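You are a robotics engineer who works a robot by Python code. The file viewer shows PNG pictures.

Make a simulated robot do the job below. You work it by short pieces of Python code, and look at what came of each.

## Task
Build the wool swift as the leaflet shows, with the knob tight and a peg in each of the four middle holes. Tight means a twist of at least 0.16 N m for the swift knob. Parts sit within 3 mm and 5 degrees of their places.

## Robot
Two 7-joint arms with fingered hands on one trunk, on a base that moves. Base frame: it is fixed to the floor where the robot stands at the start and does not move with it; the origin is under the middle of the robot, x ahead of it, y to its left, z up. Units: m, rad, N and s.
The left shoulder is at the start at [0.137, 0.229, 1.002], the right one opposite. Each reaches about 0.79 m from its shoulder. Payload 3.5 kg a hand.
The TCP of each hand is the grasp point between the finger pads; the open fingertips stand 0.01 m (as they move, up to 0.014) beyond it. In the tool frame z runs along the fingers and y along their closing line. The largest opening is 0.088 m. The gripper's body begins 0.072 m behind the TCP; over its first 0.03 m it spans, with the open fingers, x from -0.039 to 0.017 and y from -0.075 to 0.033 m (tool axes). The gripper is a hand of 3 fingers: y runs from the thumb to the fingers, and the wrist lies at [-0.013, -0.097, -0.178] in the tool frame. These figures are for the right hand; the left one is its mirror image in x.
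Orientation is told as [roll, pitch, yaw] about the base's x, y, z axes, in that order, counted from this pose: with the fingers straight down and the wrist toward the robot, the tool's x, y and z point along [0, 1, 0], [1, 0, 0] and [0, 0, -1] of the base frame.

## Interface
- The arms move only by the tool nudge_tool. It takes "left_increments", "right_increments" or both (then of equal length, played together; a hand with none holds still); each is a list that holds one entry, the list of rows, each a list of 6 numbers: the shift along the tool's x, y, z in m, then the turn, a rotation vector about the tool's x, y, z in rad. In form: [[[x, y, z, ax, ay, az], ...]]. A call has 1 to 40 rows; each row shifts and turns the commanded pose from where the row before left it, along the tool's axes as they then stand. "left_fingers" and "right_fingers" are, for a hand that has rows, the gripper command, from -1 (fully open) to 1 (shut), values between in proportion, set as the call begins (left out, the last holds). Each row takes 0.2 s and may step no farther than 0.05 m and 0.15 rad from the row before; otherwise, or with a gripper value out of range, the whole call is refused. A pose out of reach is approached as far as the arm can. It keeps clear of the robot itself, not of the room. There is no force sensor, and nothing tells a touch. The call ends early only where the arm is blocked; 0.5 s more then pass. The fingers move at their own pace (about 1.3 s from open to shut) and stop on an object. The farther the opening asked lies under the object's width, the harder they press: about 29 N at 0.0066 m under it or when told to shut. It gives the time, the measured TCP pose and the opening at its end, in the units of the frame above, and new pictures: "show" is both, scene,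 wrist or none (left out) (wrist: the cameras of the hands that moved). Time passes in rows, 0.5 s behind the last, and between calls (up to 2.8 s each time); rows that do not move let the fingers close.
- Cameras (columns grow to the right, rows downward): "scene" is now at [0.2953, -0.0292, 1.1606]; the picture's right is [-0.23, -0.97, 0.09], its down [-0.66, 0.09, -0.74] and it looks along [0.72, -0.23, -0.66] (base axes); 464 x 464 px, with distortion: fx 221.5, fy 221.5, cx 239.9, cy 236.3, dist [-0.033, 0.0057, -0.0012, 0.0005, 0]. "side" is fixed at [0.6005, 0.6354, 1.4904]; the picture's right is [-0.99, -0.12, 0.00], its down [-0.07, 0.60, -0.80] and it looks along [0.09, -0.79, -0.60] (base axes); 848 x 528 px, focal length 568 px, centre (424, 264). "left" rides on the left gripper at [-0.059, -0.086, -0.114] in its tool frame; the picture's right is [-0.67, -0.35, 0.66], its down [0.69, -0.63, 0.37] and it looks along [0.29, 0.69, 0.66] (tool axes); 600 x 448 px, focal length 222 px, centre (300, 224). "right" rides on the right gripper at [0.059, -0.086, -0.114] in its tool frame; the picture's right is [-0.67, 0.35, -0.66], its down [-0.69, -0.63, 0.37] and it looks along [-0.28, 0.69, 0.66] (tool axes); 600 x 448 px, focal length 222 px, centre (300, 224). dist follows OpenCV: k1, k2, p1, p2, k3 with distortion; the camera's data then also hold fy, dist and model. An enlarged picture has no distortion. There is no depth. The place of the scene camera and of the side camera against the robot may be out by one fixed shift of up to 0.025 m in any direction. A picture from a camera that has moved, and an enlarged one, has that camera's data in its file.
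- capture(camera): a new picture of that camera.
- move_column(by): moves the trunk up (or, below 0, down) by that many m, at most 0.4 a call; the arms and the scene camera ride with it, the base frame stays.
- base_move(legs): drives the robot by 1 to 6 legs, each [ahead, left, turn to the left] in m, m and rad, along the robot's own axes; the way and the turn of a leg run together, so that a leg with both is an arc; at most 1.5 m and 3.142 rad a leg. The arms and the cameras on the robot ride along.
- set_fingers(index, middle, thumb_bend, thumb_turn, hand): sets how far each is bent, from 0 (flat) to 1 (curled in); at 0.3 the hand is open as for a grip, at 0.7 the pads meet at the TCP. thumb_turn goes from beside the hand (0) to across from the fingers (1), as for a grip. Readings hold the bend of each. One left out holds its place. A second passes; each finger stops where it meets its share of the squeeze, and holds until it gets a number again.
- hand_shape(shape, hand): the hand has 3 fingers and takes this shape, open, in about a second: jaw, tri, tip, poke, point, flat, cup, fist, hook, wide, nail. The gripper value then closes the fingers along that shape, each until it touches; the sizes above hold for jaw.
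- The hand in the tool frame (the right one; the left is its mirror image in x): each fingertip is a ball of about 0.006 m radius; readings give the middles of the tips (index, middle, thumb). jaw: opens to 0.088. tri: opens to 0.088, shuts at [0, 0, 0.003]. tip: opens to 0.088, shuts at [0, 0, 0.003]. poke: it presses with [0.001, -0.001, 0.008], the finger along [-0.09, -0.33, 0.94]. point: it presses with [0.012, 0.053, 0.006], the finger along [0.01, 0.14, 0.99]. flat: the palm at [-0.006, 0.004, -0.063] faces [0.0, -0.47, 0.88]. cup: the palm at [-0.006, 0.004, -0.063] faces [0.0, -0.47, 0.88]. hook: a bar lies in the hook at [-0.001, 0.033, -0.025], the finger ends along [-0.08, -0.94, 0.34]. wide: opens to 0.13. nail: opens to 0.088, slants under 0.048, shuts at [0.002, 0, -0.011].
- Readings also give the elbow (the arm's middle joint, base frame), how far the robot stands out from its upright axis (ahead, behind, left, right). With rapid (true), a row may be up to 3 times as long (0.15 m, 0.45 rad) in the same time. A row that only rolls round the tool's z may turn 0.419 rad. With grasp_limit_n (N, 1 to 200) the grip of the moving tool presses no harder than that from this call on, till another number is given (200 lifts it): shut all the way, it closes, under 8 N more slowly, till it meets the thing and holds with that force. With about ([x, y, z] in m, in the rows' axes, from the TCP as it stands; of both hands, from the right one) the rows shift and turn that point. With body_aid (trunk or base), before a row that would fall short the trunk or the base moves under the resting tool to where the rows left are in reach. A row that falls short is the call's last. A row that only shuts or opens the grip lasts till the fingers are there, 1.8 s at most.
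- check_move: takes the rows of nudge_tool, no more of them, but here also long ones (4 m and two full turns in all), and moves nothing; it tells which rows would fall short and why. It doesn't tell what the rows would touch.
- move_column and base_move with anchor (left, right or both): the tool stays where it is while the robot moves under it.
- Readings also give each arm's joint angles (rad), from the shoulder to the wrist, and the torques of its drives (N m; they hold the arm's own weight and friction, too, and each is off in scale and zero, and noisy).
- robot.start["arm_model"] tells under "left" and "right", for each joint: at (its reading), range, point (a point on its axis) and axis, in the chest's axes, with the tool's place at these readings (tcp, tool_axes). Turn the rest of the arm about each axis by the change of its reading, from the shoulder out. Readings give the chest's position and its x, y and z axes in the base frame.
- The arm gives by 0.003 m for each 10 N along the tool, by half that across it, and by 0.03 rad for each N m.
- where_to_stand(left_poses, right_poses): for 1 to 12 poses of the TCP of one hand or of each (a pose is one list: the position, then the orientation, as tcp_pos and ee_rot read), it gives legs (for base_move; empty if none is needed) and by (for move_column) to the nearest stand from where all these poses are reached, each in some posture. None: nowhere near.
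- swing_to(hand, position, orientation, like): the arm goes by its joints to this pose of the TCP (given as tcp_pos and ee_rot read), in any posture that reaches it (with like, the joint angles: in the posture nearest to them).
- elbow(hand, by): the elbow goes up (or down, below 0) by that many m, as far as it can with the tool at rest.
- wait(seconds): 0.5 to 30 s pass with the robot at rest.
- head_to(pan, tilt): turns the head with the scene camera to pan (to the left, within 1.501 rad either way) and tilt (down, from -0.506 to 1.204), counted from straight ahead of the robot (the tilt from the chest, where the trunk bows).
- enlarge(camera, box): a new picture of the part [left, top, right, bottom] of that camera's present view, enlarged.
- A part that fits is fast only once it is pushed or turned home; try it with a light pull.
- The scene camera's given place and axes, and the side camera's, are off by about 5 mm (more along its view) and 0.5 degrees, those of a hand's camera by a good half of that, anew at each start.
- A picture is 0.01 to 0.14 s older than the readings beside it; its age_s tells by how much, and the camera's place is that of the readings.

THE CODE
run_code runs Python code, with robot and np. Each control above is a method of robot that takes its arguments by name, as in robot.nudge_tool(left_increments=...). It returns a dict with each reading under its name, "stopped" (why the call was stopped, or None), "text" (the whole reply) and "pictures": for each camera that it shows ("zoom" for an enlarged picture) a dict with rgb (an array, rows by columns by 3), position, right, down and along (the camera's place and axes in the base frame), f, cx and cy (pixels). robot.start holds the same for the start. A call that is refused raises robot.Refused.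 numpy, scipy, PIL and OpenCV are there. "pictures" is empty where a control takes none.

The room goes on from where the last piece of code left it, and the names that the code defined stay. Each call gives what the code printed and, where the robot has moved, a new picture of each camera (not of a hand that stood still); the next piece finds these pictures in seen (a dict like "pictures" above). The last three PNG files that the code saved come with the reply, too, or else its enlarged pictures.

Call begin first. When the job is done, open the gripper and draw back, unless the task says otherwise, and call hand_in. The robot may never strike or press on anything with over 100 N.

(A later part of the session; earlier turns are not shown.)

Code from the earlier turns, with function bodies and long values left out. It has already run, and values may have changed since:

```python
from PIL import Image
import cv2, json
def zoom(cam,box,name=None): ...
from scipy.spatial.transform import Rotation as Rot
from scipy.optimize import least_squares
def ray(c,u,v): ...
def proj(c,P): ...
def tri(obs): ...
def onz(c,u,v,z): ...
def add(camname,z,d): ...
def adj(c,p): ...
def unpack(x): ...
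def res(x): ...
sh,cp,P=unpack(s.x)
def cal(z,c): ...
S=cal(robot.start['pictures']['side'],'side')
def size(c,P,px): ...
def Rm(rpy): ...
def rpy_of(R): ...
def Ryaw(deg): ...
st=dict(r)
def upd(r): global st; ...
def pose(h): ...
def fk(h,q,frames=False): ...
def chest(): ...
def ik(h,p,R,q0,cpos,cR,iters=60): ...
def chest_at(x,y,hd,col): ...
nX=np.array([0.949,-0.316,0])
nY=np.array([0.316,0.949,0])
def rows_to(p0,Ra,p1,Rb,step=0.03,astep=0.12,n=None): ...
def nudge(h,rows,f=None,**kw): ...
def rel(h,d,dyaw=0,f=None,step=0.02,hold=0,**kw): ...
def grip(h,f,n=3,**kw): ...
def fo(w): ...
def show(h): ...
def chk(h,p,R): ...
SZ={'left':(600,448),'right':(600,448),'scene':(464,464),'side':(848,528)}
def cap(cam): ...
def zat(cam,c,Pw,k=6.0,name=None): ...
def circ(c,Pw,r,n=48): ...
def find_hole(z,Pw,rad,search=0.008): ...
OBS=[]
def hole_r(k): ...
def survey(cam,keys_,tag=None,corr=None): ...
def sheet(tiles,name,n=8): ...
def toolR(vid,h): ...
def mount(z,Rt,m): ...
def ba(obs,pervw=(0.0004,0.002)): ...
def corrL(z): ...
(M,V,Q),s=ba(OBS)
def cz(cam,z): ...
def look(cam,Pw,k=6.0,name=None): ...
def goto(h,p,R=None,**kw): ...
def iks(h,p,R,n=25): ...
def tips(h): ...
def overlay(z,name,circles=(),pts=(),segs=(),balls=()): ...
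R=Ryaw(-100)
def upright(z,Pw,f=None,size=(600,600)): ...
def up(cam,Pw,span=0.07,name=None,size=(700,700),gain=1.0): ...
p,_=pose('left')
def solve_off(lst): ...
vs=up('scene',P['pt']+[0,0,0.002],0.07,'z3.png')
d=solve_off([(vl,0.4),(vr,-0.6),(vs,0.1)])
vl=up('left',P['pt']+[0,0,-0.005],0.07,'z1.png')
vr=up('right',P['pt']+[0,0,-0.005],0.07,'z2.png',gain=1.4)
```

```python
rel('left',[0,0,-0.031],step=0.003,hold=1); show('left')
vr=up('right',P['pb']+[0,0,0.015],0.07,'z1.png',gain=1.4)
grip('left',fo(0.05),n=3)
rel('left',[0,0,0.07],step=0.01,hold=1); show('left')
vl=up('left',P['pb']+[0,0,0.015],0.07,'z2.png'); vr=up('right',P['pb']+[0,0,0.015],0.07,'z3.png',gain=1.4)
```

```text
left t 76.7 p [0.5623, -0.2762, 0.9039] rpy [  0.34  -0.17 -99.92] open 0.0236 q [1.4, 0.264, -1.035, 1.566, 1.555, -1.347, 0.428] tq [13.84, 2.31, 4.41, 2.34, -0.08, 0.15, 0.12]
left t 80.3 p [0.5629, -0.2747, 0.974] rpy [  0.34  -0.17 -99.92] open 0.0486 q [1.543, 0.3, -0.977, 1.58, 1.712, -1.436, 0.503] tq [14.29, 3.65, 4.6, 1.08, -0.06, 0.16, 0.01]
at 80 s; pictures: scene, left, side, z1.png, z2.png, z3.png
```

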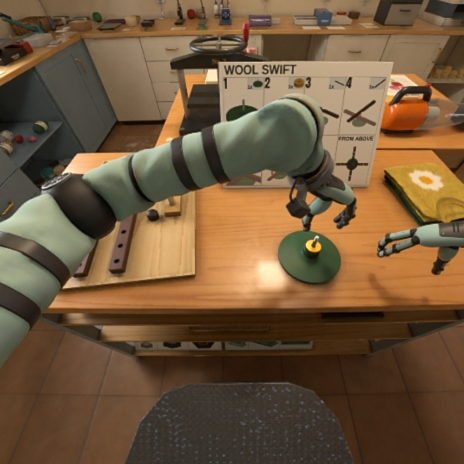

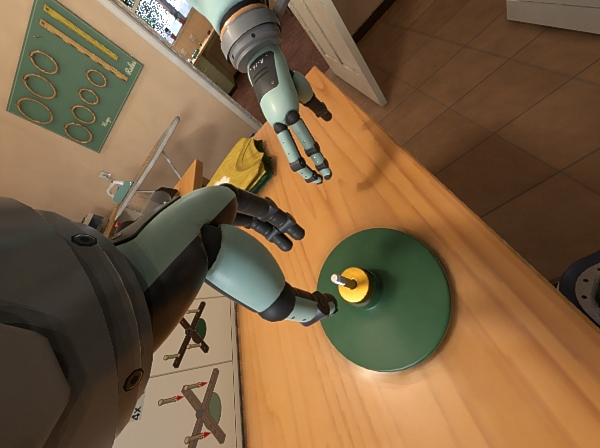

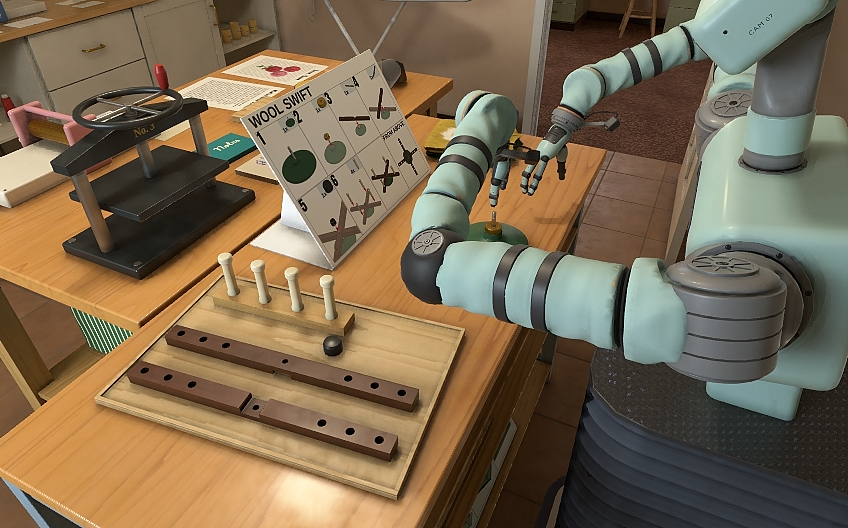

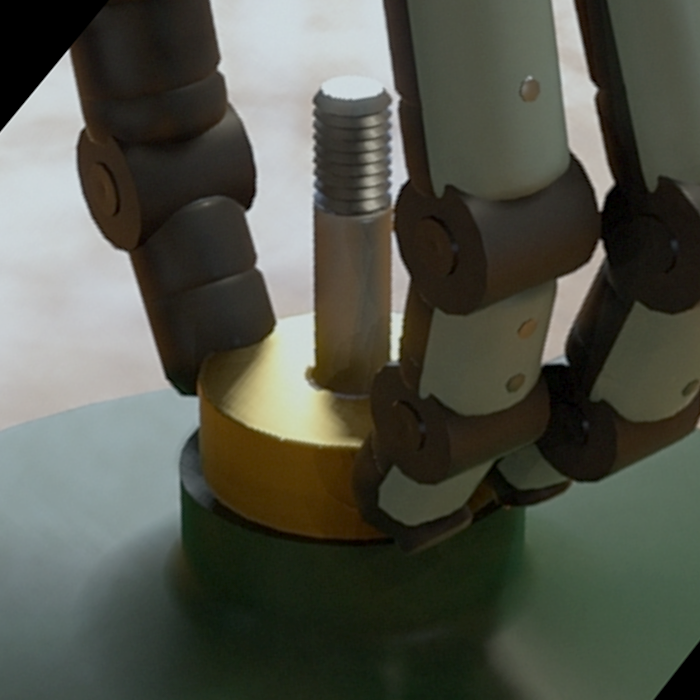

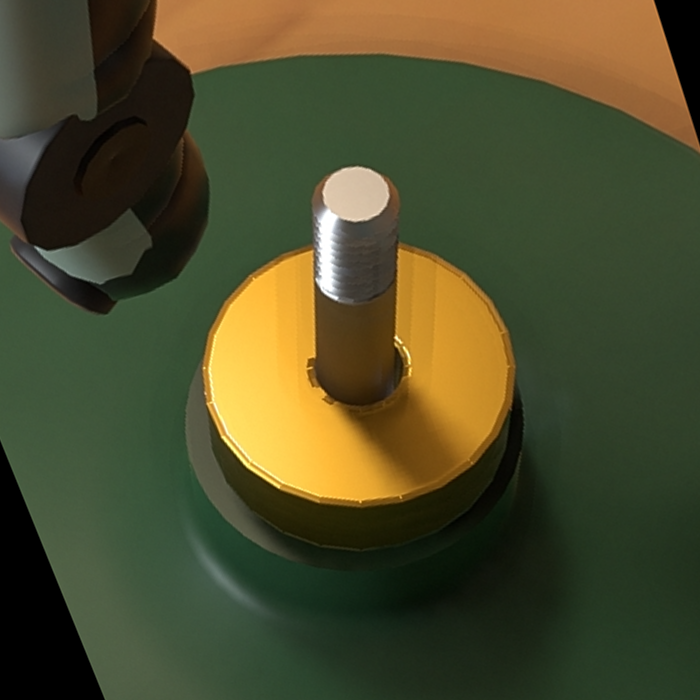

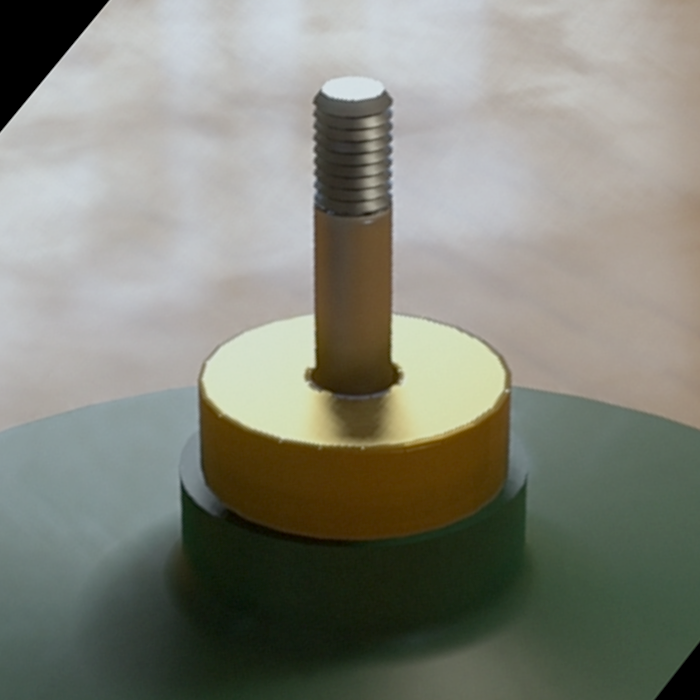

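```python
cs=cz('scene',cap('scene')); o,d=ray(cs,232,382); rp=np.array(st['robot x, y, heading']); hx=np.array([np.cos(rp[2]),np.sin(rp[2]),0])
for X in (0.235,0.25): t=(X-(o-[rp[0],rp[1],0])@hx)/(d@hx); print('platform',o+t*d)
cpos,cR=chest()
for y in (-153,-140,-63):
    Rt=Ryaw(y); print(y,ik('left',P['pb']+Rt[:,0]*0.03+[0,0,0.02],Rt,st['left_joint angles'],cpos,cR))
goto('right',[0.512,-0.457,0.925],Ryaw(60)); show('right')
dA=P['A6']-P['A1']; azA=np.degrees(np.arctan2(dA[1],dA[0])); print(azA)
RA=Ryaw(azA-90); cA=(P['A2']+P['A5'])/2; print(cA,P['Ac'])
gA=cA+RA[:,0]*0.028
goto('left',[0.62,-0.15,1.03],Ryaw(-100))
goto('left',[0.78,0.12,1.03],RA,f=fo(0.046))
goto('left',[gA[0],gA[1],0.99],RA)
goto('left',[gA[0],gA[1],0.915],RA,step=0.015); upd(robot.wait(seconds=0.5)); show('left')
z=look('left',cA,2.5); overlay(z,'z1.png',circles=[(P['Ac'],0.0046),(P['A3'],0.006)],balls=tips('left'))
z=look('scene',gA,6,'z2.png')
```

```text
platform [ 0.4467 -0.0176  0.0752]
platform [ 0.4645 -0.0121 -0.2014]
-153 (array([ 1.5731, -0.1252, -0.6962,  0.6706,  2.1399, -1.9504, -0.7122]), np.float64(3.224884565293634e-16), np.float64(0.2762098903223198))
-140 (array([ 1.4954, -0.0069, -0.79  ,  0.9184,  2.0644, -1.7546, -0.5071]), np.float64(3.0373656717918896e-16), np.float64(0.39449071030817956))
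-63 (array([ 1.5535,  0.3508, -1.2234,  1.697 ,  1.3093, -1.4417,  1.3502]), np.float64(2.957207696150797e-16), np.float64(0.7522554574321424))
right t 81.5 p [0.5132, -0.4578, 0.9255] rpy [ 0.17 -0.23 60.05] open 0.0876 q [1.595, 1.721, -1.702, 1.799, -0.979, 1.11, 1.478] tq [8.45, 3.99, 4.98, -1.17, 0.24, 0.02, 0.14]
-12.08699222330887
[0.8719 0.1696 0.8856] [0.872  0.1695 0.8766]
left t 89.0 p [0.8995, 0.1627, 0.9154] rpy [   0.11    0.11 -102.04] open 0.0461 q [1.253, 0.911, -0.572, 0.677, 2.396, -2.018, -0.815] tq [15.47, 8.73, 2.66, 2.47, 0.18, 0.1, 0.11]
at 89 s; pictures: scene, right, left, side, z1.png, z2.png
```

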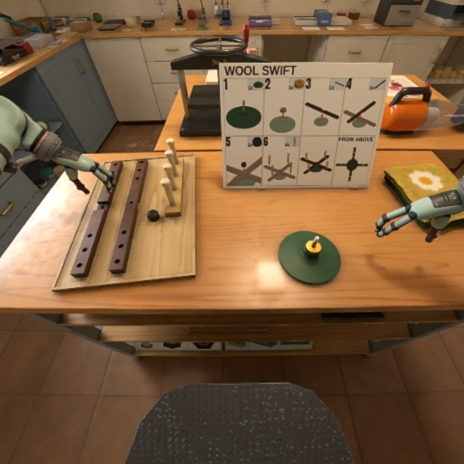

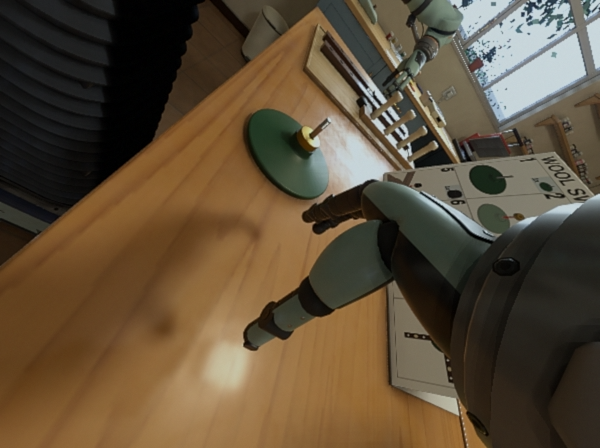

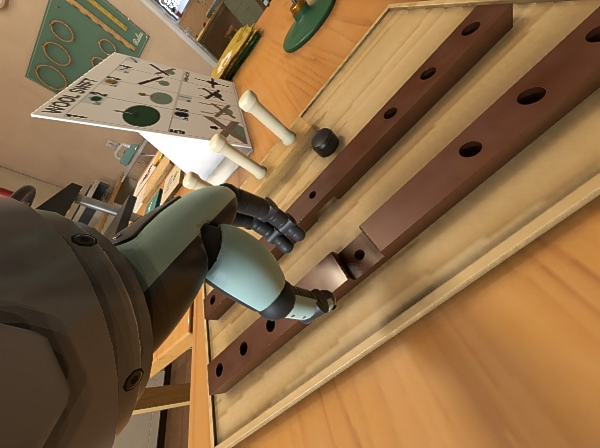

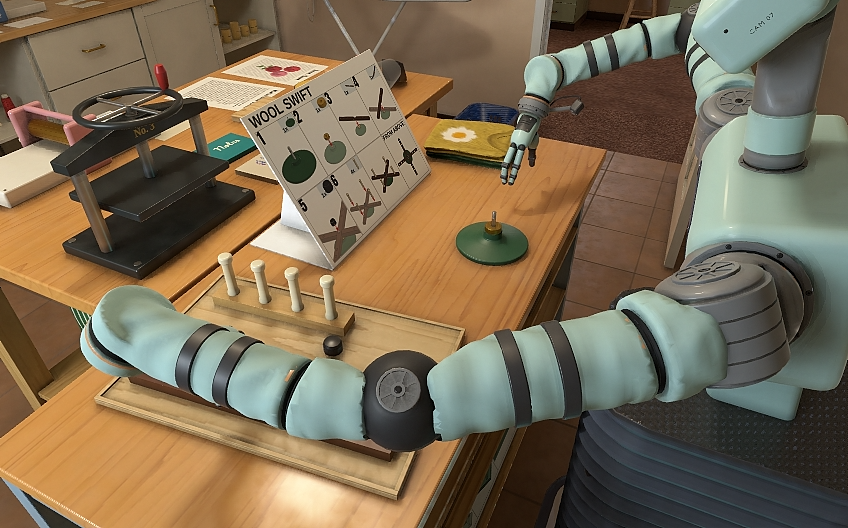

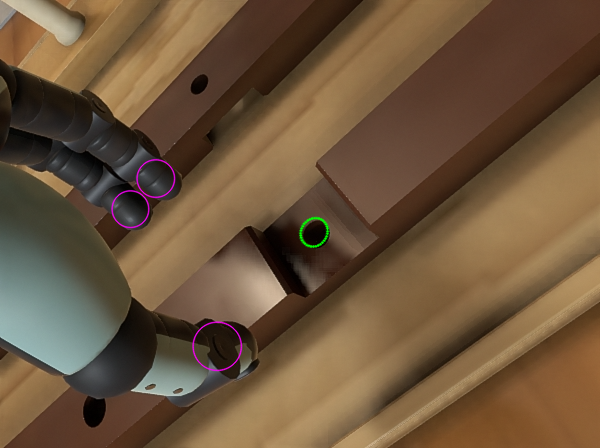

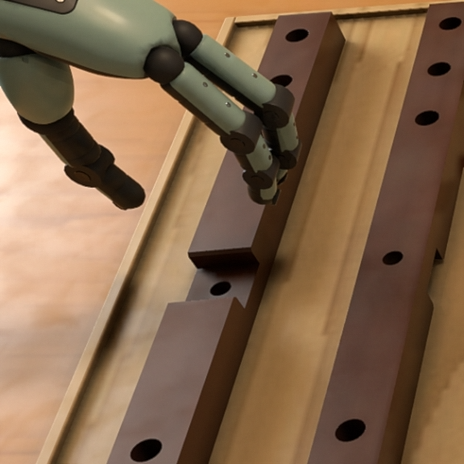

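```python
p,_=pose('left')
rel('left',[gA[0]-p[0],gA[1]-p[1],0.8815-p[2]],step=0.006,hold=2); show('left'); print(st['left_fingertips'])
grip('left',1,n=6,grasp_limit_n=25); show('left'); print(st['left_fingertips'])
rel('left',[0,0,0.03],step=0.005,hold=2); show('left'); print(st['left_fingertips'])
z=look('left',pose('left')[0]-RA[:,0]*0.028,2.5); overlay(z,'z1.png',balls=tips('left'))
z=look('scene',gA+[0,0,0.02],3,'z2.png')
```

```text
left t 90.6 p [0.898, 0.1642, 0.8812] rpy [   0.      0.11 -101.93] open 0.0461 q [1.211, 0.874, -0.56, 0.637, 2.344, -1.962, -0.901] tq [15.4, 8.31, 2.67, 2.21, 0.14, 0.06, 0.12]
[[-0.0055, 0.0296, 0.0027], [0.0082, 0.0289, 0.0036], [0.0001, -0.0287, 0.0016]]
left t 93.0 p [0.898, 0.1643, 0.8811] rpy [   0.11    0.11 -102.04] open 0.021 q [1.211, 0.874, -0.56, 0.637, 2.344, -1.963, -0.901] tq [15.85, 8.54, 2.53, 2.86, 0.29, 0.12, 0.07]
[[-0.0044, 0.0156, 0.0036], [0.0082, 0.0169, 0.0025], [0.0004, -0.0179, 0.0025]]
left t 95.1 p [0.8993, 0.1654, 0.9091] rpy [   0.11    0.11 -102.04] open 0.0208 q [1.248, 0.904, -0.559, 0.667, 2.382, -2.019, -0.826] tq [15.75, 8.18, 3.02, 2.7, 0.29, 0.15, 0.12]
[[-0.0044, 0.0156, 0.0036], [0.0082, 0.0169, 0.0025], [0.0004, -0.0179, 0.0025]]
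at 95 s; pictures: scene, left, side, z1.png, z2.png
```

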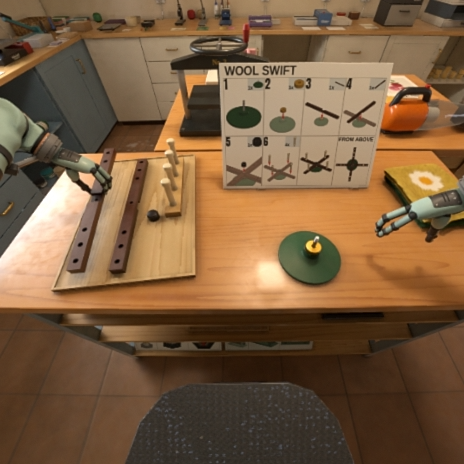

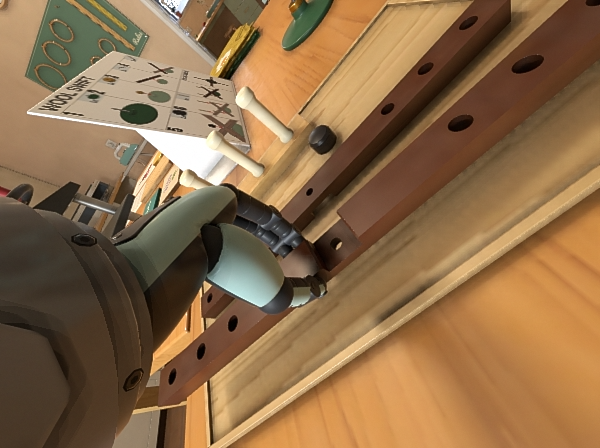

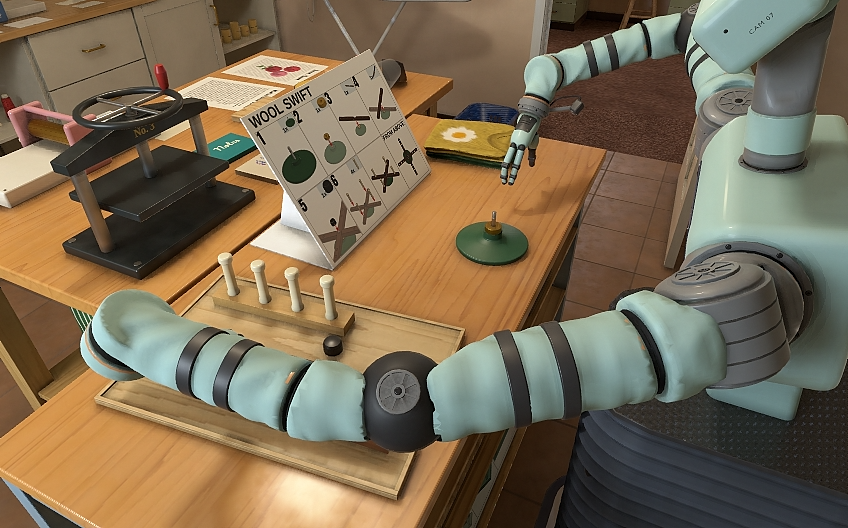

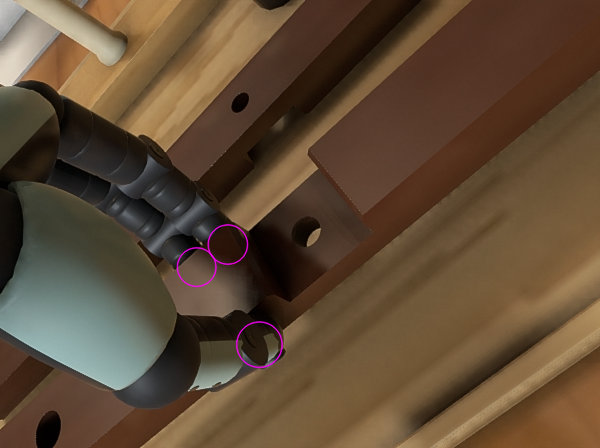

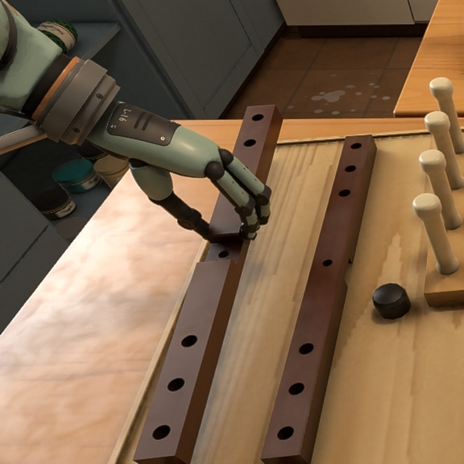

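```python
HX={'1':-0.18,'2':-0.14,'3':-0.10,'c':0,'4':0.10,'5':0.14,'6':0.18}
def barpts(bar,c,Rb):  # c: centre of top face plane, Rb: x along, z up
    return {k:c+Rb@np.array([x*0.997,0,-0.009 if(bar=='A' and k=='c') else 0]) for k,x in HX.items()}
def bar_fit(bar,c0,Rb0,cams_=('left',),search=0.012,name=None,prior=None):
    obs=[];tiles=[]
    for cam in cams_:
        cc=cz(cam,cap(cam)); W,H=SZ[cam]
        for k,Pk in barpts(bar,c0,Rb0).items():
            if (Pk-cc['position'])@cc['along']<0.03: continue
            u,v=proj(cc,Pk)
            if not(10<u<W-10 and 10<v<H-10): continue
            D=(Pk-cc['position'])@cc['along']
            z=cz(cam,zat(cam,cc,Pk,6.0 if D>0.14 else 4.0)); b=find_hole(z,Pk,0.0045 if k=='c' else 0.0058,search)
            if b is None: continue
            # perspective bias of the ellipse centre
            e=cv2.fitEllipse(circ(z,Pk,0.0045 if k=='c' else 0.0058).astype(np.float32)); bias=np.array(e[0])-proj(z,Pk)
            obs.append((cam,z,k,b[1]-bias))
            im=z['rgb'].copy(); cv2.ellipse(im,b[2],(0,255,0),1); x,y=b[1].astype(int); im=np.pad(im,((90,90),(90,90),(0,0)))[y:y+180,x:x+180].copy(); cv2.putText(im,cam[0]+k+' %.2f'%b[3],(2,12),0,0.4,(255,255,0)); tiles.append(im)
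    def mk(x): return c0+x[:3],Rb0@Rot.from_rotvec([0,x[3],x[4]]).as_matrix()
    def rs(x):
        pts=barpts(bar,*mk(x)); r=[(proj(z,pts[k])-uv) for _,z,k,uv in obs]
        return np.r_[np.concatenate(r),x[:3]/0.02,x[3:]/0.2,(x[2]/prior if prior else 0)]
    s=least_squares(rs,np.zeros(5),loss='soft_l1'); c,Rb=mk(s.x)
    if name: sheet(tiles,name,5)
    print('bar',bar,'c',c,'az %.2f'%np.degrees(np.arctan2(Rb[1,0],Rb[0,0])),'slope %.2f'%np.degrees(np.arcsin(Rb[2,0])),'res',[(o[0][0]+o[2],r_.round(1).tolist()) for o,r_ in zip(obs,s.fun[:2*len(obs)].reshape(-1,2))])
    return c,Rb
F=np.diag([1.,-1,-1])
p,Rt=pose('left'); c,Rb=bar_fit('A',p+Rt@[-0.028,0,-0.0045],Rt@F@Rot.from_euler('y',-2,degrees=True).as_matrix(),name='z1.png')
inh=(Rt.T@(c-p),Rt.T@Rb); print(inh)
```

```text
bar A c [0.8725 0.1705 0.9129] az -11.47 slope 3.96 res [('l2', [-0.1, 0.0]), ('l3', [0.1, -0.1]), ('l4', [0.0, 0.2]), ('l5', [-0.0, -0.1]), ('l6', [-0.0, -0.1])]
(array([-0.0272,  0.0006, -0.0039]), array([[ 0.9977, -0.0102, -0.0671],
       [-0.0102, -0.9999,  0.0002],
       [-0.0671,  0.0005, -0.9977]]))
at 95 s; pictures: z1.png
```

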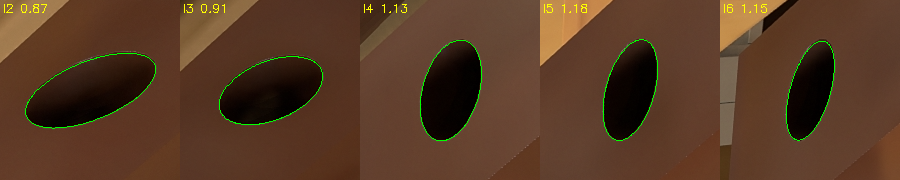

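```python
def held(bar,**kw):
    global inh
    p,Rt=pose('left'); c,Rb=bar_fit(bar,p+Rt@inh[0],Rt@inh[1],**kw); inh=(Rt.T@(c-p),Rt.T@Rb); print(' in hand',inh[0],'tilt',np.degrees(np.arcsin(inh[1][2,0])).round(2)); return c,Rb
upd(robot.wait(seconds=3)); held('A')
rel('left',[0,0,0.03],step=0.008,hold=2); held('A'); show('left')
```

```text
bar A c [0.8726 0.1705 0.9128] az -11.48 slope 4.02 res [('l2', [-0.0, 0.1]), ('l3', [0.1, -0.2]), ('l4', [-0.0, 0.2]), ('l5', [-0.1, -0.2]), ('l6', [0.1, -0.0])]
 in hand [-0.0272  0.0006 -0.0038] tilt -3.9
bar A c [0.8731 0.1701 0.942 ] az -11.44 slope 4.14 res [('l2', [-0.1, -0.0]), ('l3', [0.1, -0.0]), ('l4', [0.0, 0.2]), ('l5', [-0.0, -0.2]), ('l6', [-0.0, -0.0])]
 in hand [-0.026  -0.0007 -0.0016] tilt -4.03
left t 99.4 p [0.8984, 0.164, 0.9405] rpy [   0.11    0.11 -102.04] open 0.0208 q [1.286, 0.929, -0.559, 0.689, 2.424, -2.077, -0.75] tq [15.73, 8.51, 2.89, 2.82, 0.31, 0.16, 0.15]
at 99 s; pictures: scene, left, side, 301_zoom.png, 302_zoom.png, 303_zoom.png
```

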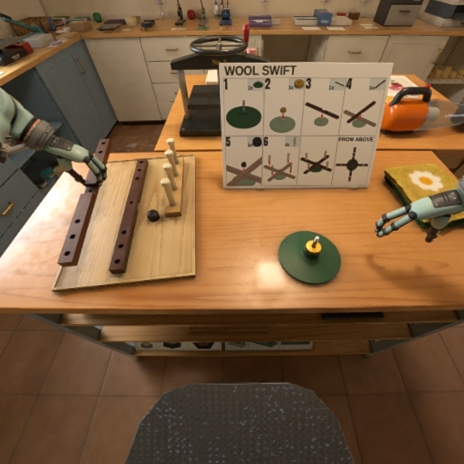

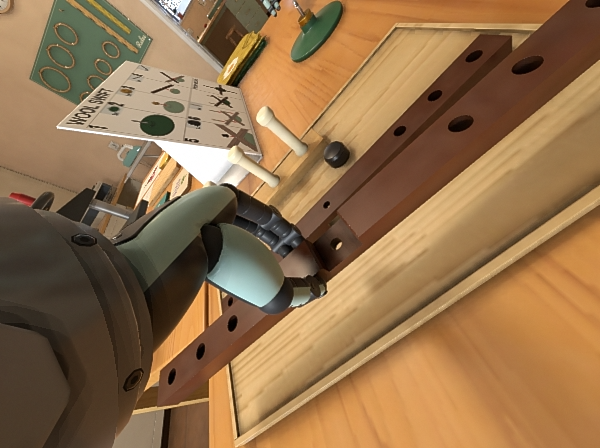

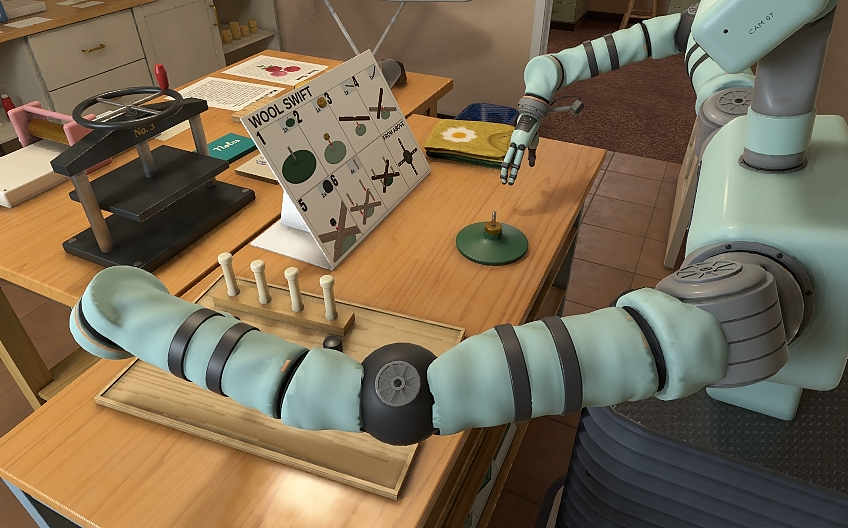

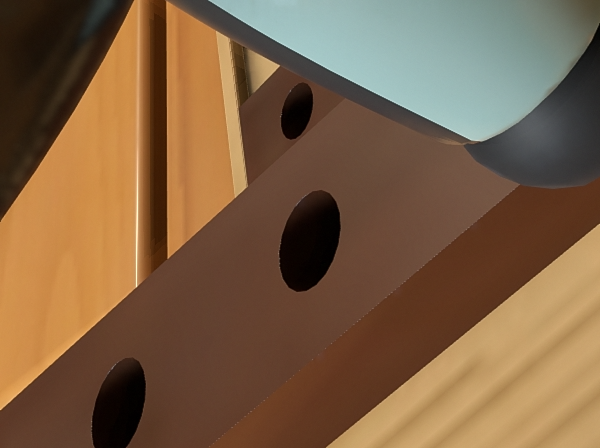

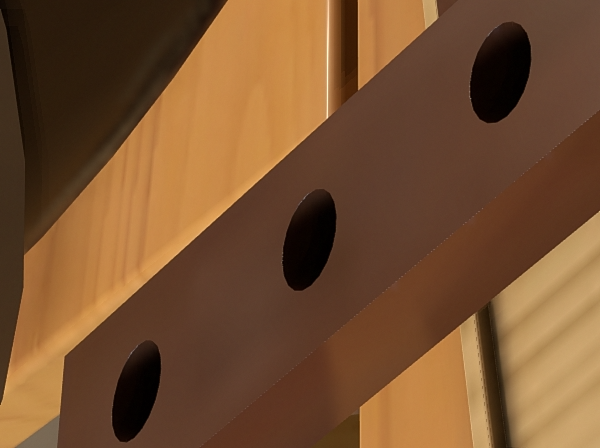

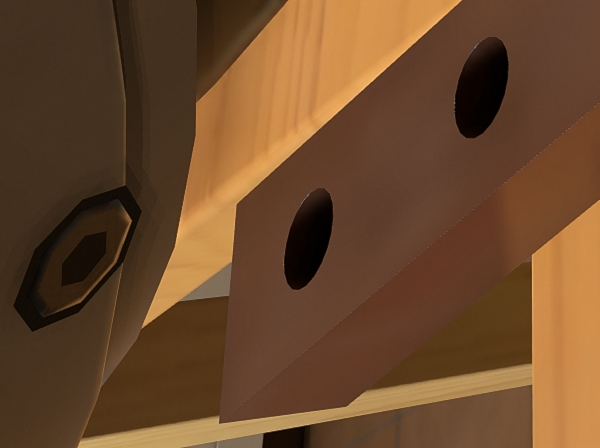

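```python
NOM={}
def nominal(h,samples):
    ps=[];Rs=[]
    for z,(p,Rt) in samples:
        ps.append(Rt.T@(z['position']-p)); Rs.append(Rt.T@np.array([z['right'],z['down'],z['along']]).T)
    print(h,np.mean(ps,0),np.std(ps,0),len(ps)); return np.mean(ps,0),Rot.from_matrix(np.array(Rs)).mean().as_matrix()
sm={o[0]:(o[2],toolR(o[0],'left')) for o in OBS}
NOM['left']=nominal('left',list(sm.values())); print(NOM['left'][1].T)
def cz(cam,z,own=False):
    if cam=='left' and not own:
        p,Rt=pose(cam); z=dict(z); z['position']=p+Rt@NOM[cam][0]; z['right'],z['down'],z['along']=(Rt@NOM[cam][1]).T
    if cam in('left','right'): return mount(z,pose(cam)[1],M[cam])
    return cal(z,cam)
held('A')
def tool_for(c,az,slope=0):
    Rb=Rot.from_euler('z',az,degrees=True).as_matrix()@Rot.from_euler('y',-slope,degrees=True).as_matrix()
    Rt=Rb@inh[1].T; return np.array(c)-Rt@inh[0],Rt
goto('left',*tool_for([0.85,0.17,1.02],-12),step=0.02)
goto('left',*tool_for([0.70,0.12,1.02],-20),step=0.02,astep=0.06)
print(chk('left',*tool_for(P['pt']+[0,0,0.06],-63)))
goto('left',*tool_for([0.62,-0.08,1.02],-55),step=0.02,astep=0.06)
goto('left',*tool_for(P['pt']+[0,0,0.06],-63),step=0.02,astep=0.06); upd(robot.wait(seconds=0.5)); show('left')
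held('A',name='z1.png')
```

```text
left [-0.0593 -0.0855 -0.1145] [0.0006 0.0004 0.0009] 8
[[-0.6699 -0.3482  0.6557]
 [ 0.6852 -0.6301  0.3654]
 [ 0.2859  0.6941  0.6607]]
bar A c [0.8722 0.1699 0.943 ] az -11.43 slope 4.34 res [('l2', [-0.1, 0.0]), ('l3', [0.1, -0.1]), ('l4', [0.0, 0.2]), ('l5', [-0.1, -0.1]), ('l6', [0.0, -0.1])]
 in hand [-0.0269 -0.0003 -0.0026] tilt -4.23
every row is in reach
left fingertips at the last pose, as now bent (base frame): [[0.558, -0.302, 0.988], [0.564, -0.315, 0.987], [0.59, -0.291, 0.989]]
left t 109.5 p [0.5779, -0.2997, 0.991] rpy [  -4.24    0.34 -153.21] open 0.0204 q [1.82, -0.072, -0.873, 0.553, 2.531, -2.046, -0.614] tq [15.65, 5.74, 2.76, 2.29, 0.27, 0.14, 0.16]
bar A c [ 0.5829 -0.2911  1.0059] az -73.27 slope -10.63 res [('l2', [-0.1, -0.1]), ('l3', [0.1, 0.1]), ('l4', [-0.0, -0.0])]
 in hand [-0.0065 -0.0084 -0.0144] tilt 6.4
at 110 s; pictures: scene, left, side, z1.png
```

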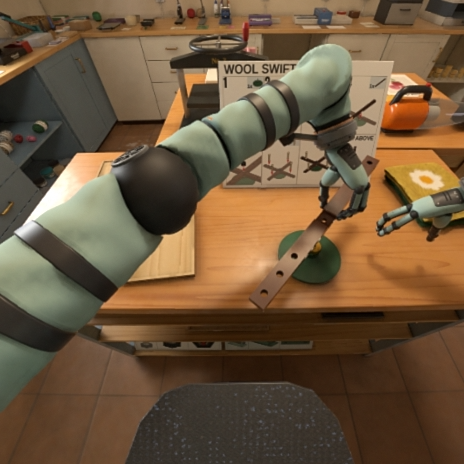

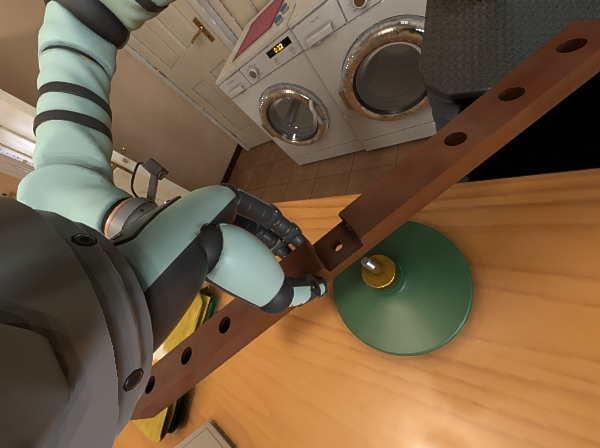

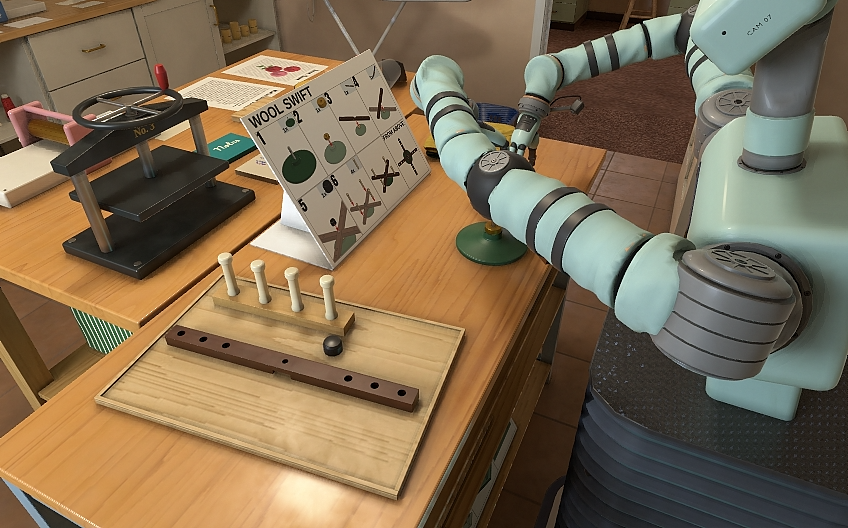

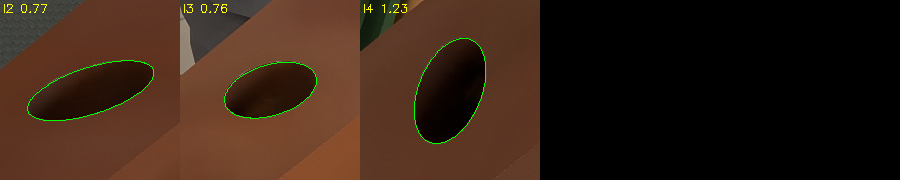

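```python
def seed(bar,uvs):
    global inh
    cc=cz('left',cap('left')); p,Rt=pose('left'); c0=p+Rt@[-0.027,0,-0.003]; Rb0=Rt@F
    def mk(x): return c0+x[:3],Rb0@Rot.from_rotvec([0,x[3],x[4]]).as_matrix()
    s=least_squares(lambda x:np.concatenate([proj(cc,barpts(bar,*mk(x))[k])-uv for k,uv in uvs.items()]),np.zeros(5)); c,Rb=mk(s.x)
    inh=(Rt.T@(c-p),Rt.T@Rb); print('seed',inh[0],np.degrees(np.arcsin(inh[1][2,0])),s.fun.round(1))
seed('A',{'1':(571,45),'2':(511,93),'3':(455,139),'c':(338,246),'4':(224,325),'5':(186,356),'6':(150,384)})
held('A',name='z1.png',search=0.006); print(st['left_fingertips'])
vr=up('right',P['pt']+[0,0,0.04],0.12,'z2.png',gain=1.4)
```

```text
seed [-0.0269  0.0009  0.0004] -10.789590099015289 [ 0.3  0.2  0.2  0.6  0.3 -0.2 -1.8 -1.2  0.6 -0.1  0.3 -0.2  0.1  1. ]
bar A c [ 0.5652 -0.2761  0.9924] az -60.44 slope 6.61 res [('l1', [-0.3, -0.2]), ('l2', [-0.1, -0.0]), ('l3', [0.3, 0.0]), ('l4', [0.3, 0.5]), ('l5', [0.2, 0.9]), ('l6', [-0.5, -3.1])]
 in hand [-0.0268  0.0007  0.0006] tilt -10.83
[[-0.0051, 0.016, 0.003], [0.0099, 0.0154, 0.0032], [0.0003, -0.0176, 0.0019]]
at 110 s; pictures: z1.png, z2.png
```

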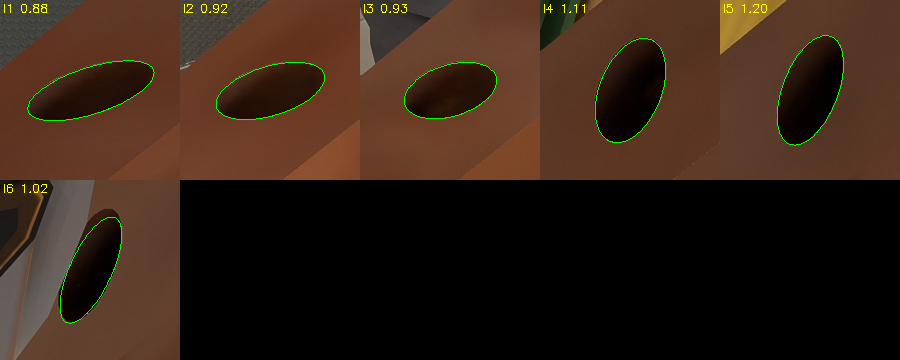

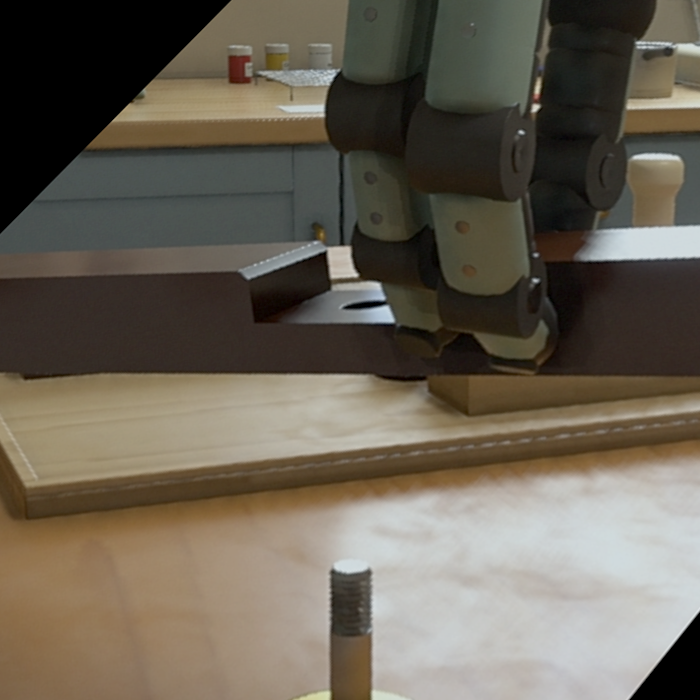

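```python
grip('left',1,n=1,grasp_limit_n=40); held('A',search=0.006)
goto('left',*tool_for(P['pt']+[0,0,0.045],-63),step=0.005,astep=0.02); held('A',search=0.008)
goto('left',*tool_for(P['pt']+[0,0,0.027],-63),step=0.005,astep=0.02); upd(robot.wait(seconds=0.5)); c,Rb=held('A',search=0.008); show('left')
vl=up('left',P['pt']+[0,0,0.005],0.08,'z1.png'); vr=up('right',P['pt']+[0,0,0.005],0.08,'z2.png',gain=1.6); vs=up('scene',P['pt']+[0,0,0.005],0.1,'z3.png')
```

```text
bar A c [ 0.56   -0.2755  0.993 ] az -63.00 slope 7.38 res [('l4', [0.0, 0.0])]
 in hand [-0.0296  0.0052  0.0001] tilt -11.45
!! short by 0.011487624303886529 t: 112.1
left_tcp_pos: [0.5801, -0.3006, 0.9852]
left_ee_rot: [-0.105, 0.0, -2.676]
left_opening: 0.018
left_shape: jaw
left_bend: [0.6, 0.6, 0.6, 1.0]
left_fingertips: [[-0.0052, 0.0165, 0.0043], [0.0104, 0.0167, 0.0041], [0.0015, -0.0167, 0.0015]]
left_joint angles: [1.859, -0.129, -0.86, 0.401, 2
bar A c [ 0.5688 -0.2815  0.985 ] az -61.98 slope 7.58 res [('l3', [0.0, -0.0]), ('l4', [0.0, -0.0])]
 in hand [-0.022   0.0016  0.0026] tilt -13.6
!! short by 0.025682408982054497 t: 112.8
left_tcp_pos: [0.5795, -0.2984, 0.9843]
left_ee_rot: [-0.113, 0.005, -2.673]
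left_opening: 0.0185
left_shape: jaw
left_bend: [0.61, 0.61, 0.6, 1.0]
left_fingertips: [[-0.002, 0.0157, 0.0029], [0.0098, 0.0158, 0.0028], [-0.0001, -0.0183, 0.0019]]
left_joint angles: [1.862, -0.134, -0.86, 0.3
bar A c [ 0.5669 -0.2769  0.9836] az -59.23 slope 10.08 res [('l2', [-0.3, -0.0]), ('l3', [0.2, -0.1]), ('l4', [0.3, 1.1]), ('l5', [-0.2, -0.8])]
 in hand [-0.0246  0.0015  0.0036] tilt -16.45
left t 113.3 p [0.5794, -0.2984, 0.9845] rpy [  -6.42    0.34 -153.21] open 0.0184 q [1.862, -0.134, -0.86, 0.391, 2.566, -2.11, -0.642] tq [15.59, 6.03, 1.64, 1.77, 0.31, 0.16, 0.13]
at 113 s; pictures: scene, left, side, z1.png, z2.png, z3.png
```

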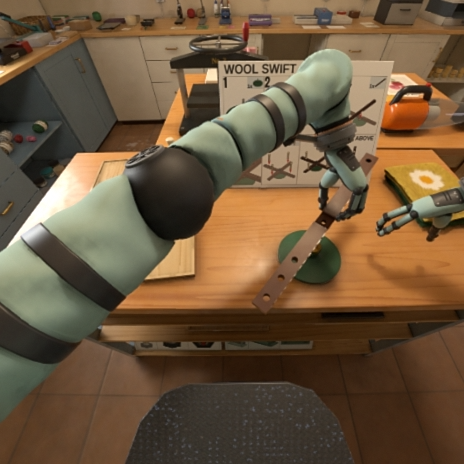

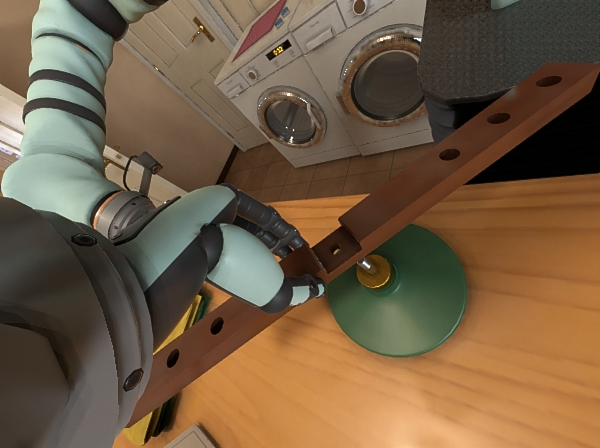

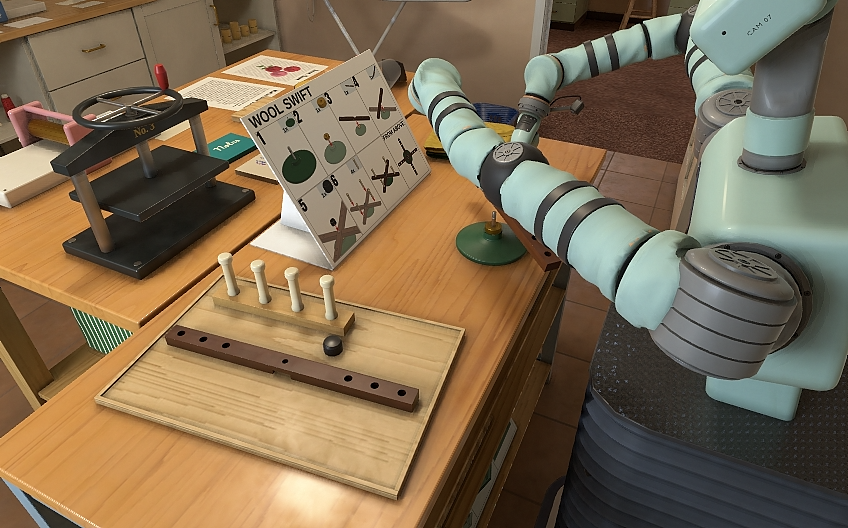

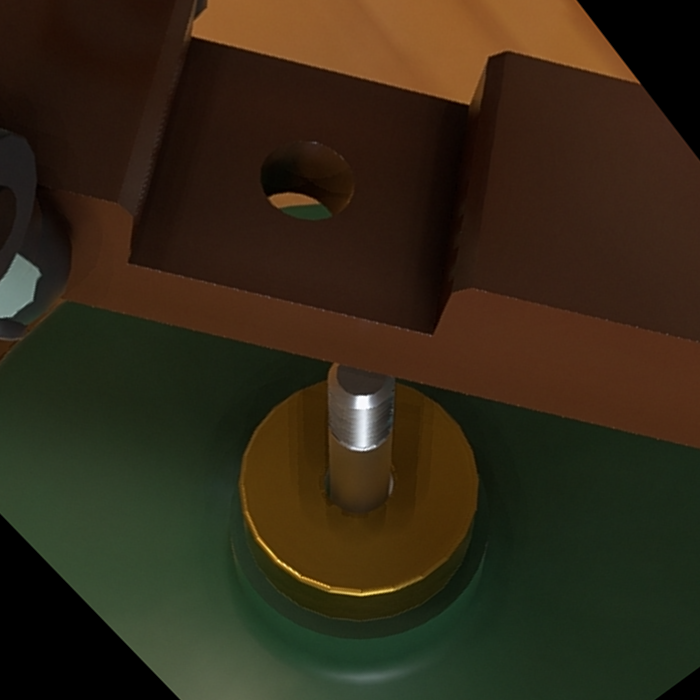

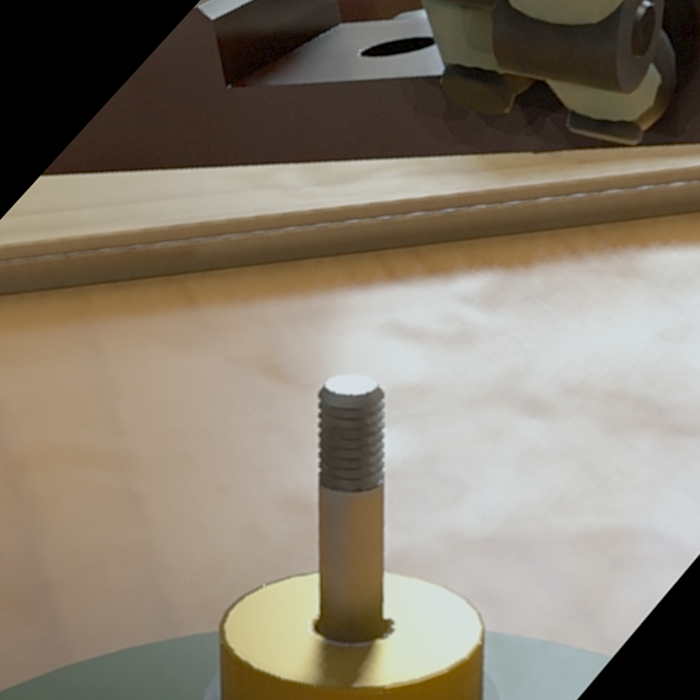

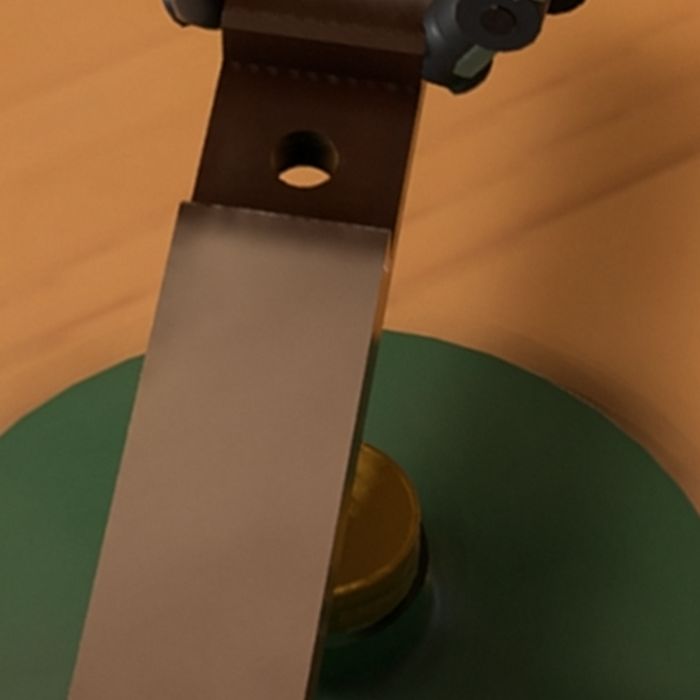

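```python
def smooth_rows(p0,Ra,p1,Rb,step=0.02,astep=0.06):
    rv=Rot.from_matrix(Ra.T@Rb).as_rotvec()
    n=int(max(3,np.ceil(1.57*max(np.linalg.norm(p1-p0)/step,np.linalg.norm(rv)/astep))))
    s_=(1-np.cos(np.linspace(0,np.pi,n+1)))/2; rows=[]
    for i in range(n):
        Ri=Ra@Rot.from_rotvec(rv*s_[i]).as_matrix(); ds=s_[i+1]-s_[i]
        rows.append([float(a) for a in np.r_[Ri.T@(p1-p0)*ds,rv*ds]])
    return rows
def sgo(h,p,R=None,step=0.02,astep=0.06,f=None,hold=1,**kw):
    p0,Ra=pose(h); R=Ra if R is None else R; p=np.array(p,float)
    rows=smooth_rows(p0,Ra,p,R,step,astep)
    t=robot.check_move(**{h+'_increments':[rows_to(p0,Ra,p,R,0.03,0.1)]})['text']
    if not t.startswith('every'): print('CHECK:',t[:300]); raise RuntimeError('unreachable')
    r=nudge(h,rows+[[0]*6]*hold,f,**kw); e=np.linalg.norm(pose(h)[0]-p)
    if e>0.004: print('!! short by',e,[l for l in r['text'].split('\n') if ':' not in l[:28]])
    return r
print('tray corners',onz(S,464,330,0.87),onz(S,222,276,0.87))
cT=0.64*nX+0.06*nY
sgo('left',*tool_for(cT+[0,0,0.99],-22,slope=3),step=0.012,astep=0.04); show('left')
held('A',search=0.012,name='z1.png')
```

```text
tray corners [ 0.6078 -0.0142  0.87  ] [ 1.0421 -0.1026  0.87  ]
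left t 118.9 p [0.6502, -0.1546, 0.9887] rpy [ -13.64   -0.57 -116.25] open 0.0176 q [1.546, 0.625, -1.011, 1.405, 2.477, -1.609, -0.093] tq [16.64, 4.17, 4.85, 0.63, 0.32, 0.23, 0.14]
bar A c [ 0.6386 -0.1415  0.9911] az -28.44 slope 0.20 res [('l3', [-0.2, -0.2]), ('l4', [0.8, 90.1]), ('l6', [-0.6, -1.2])]
 in hand [-0.0163 -0.0066  0.0014] tilt -13.8
at 119 s; pictures: scene, left, side, z1.png
```

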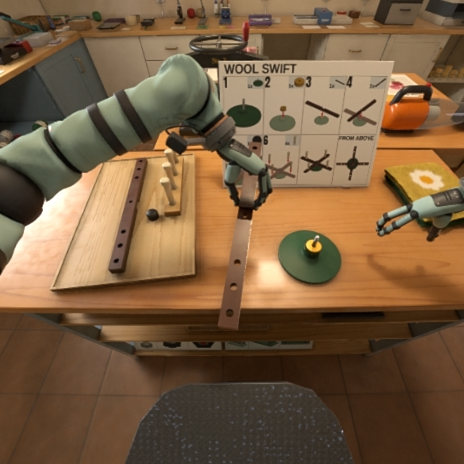

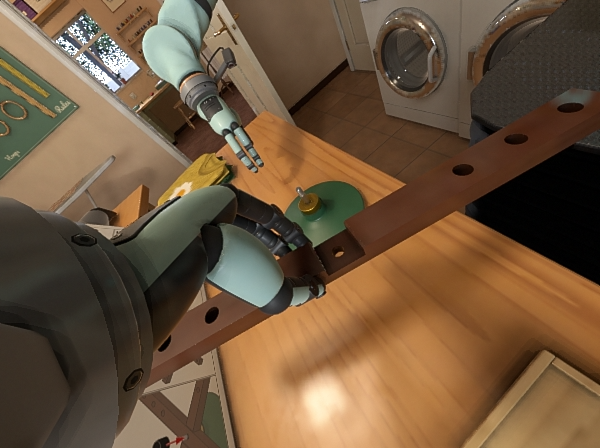

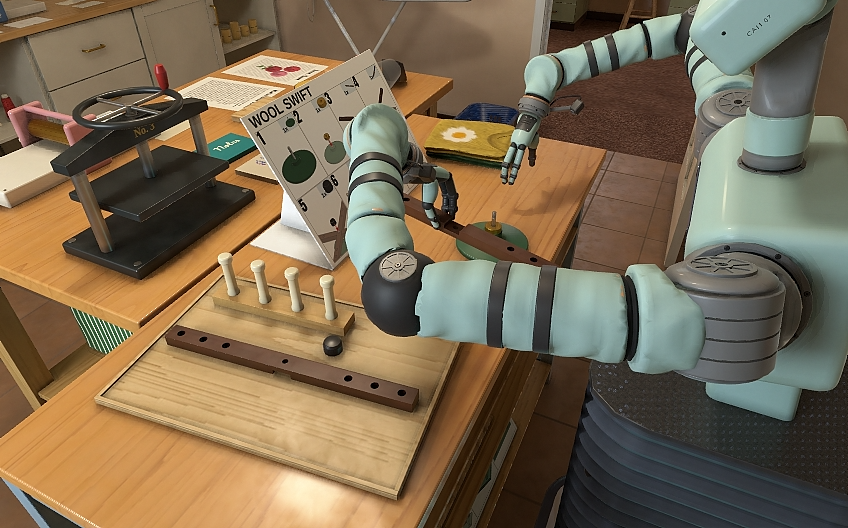

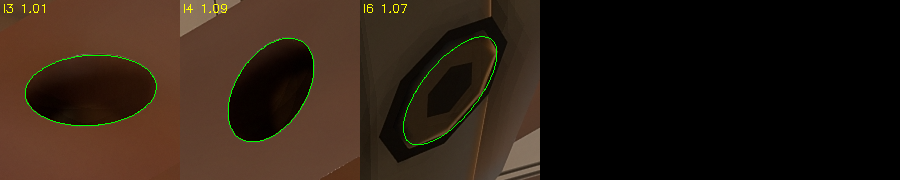

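```python
seed('A',{'1':(570,107),'2':(516,139),'3':(463,169),'c':(338,252),'4':(211,315),'5':(164,343)})
p,Rt=pose('left'); c=p+Rt@inh[0]; Rb=Rt@inh[1]; print(c,np.degrees(np.arcsin(Rb[2,0])),np.degrees(np.arctan2(Rb[1,0],Rb[0,0])))
sgo('left',p+[0,0,0.905-p[2]],step=0.012); show('left')
z=look('scene',pose('left')[0],2.5,'z1.png')
vr=up('right',pose('left')[0]-[0,0,0.01],0.25,'z2.png',gain=1.4)
```

```text
seed [-0.0255 -0.0007  0.0051] -20.776965678876483 [ 0.2  0.3  0.  -0.3 -0.1  0.6 -0.5 -1.3  0.5  0.5 -0.1  0.1]
[ 0.6272 -0.1425  0.9897] 7.146897830253781 -26.77345001039882
left t 121.5 p [0.6505, -0.1561, 0.9046] rpy [ -13.75   -0.46 -116.25] open 0.0177 q [1.395, 0.567, -1.033, 1.382, 2.321, -1.522, -0.209] tq [16.22, 3.95, 4.8, 1.71, 0.3, 0.24, 0.1]
at 122 s; pictures: scene, left, side, z1.png, z2.png
```

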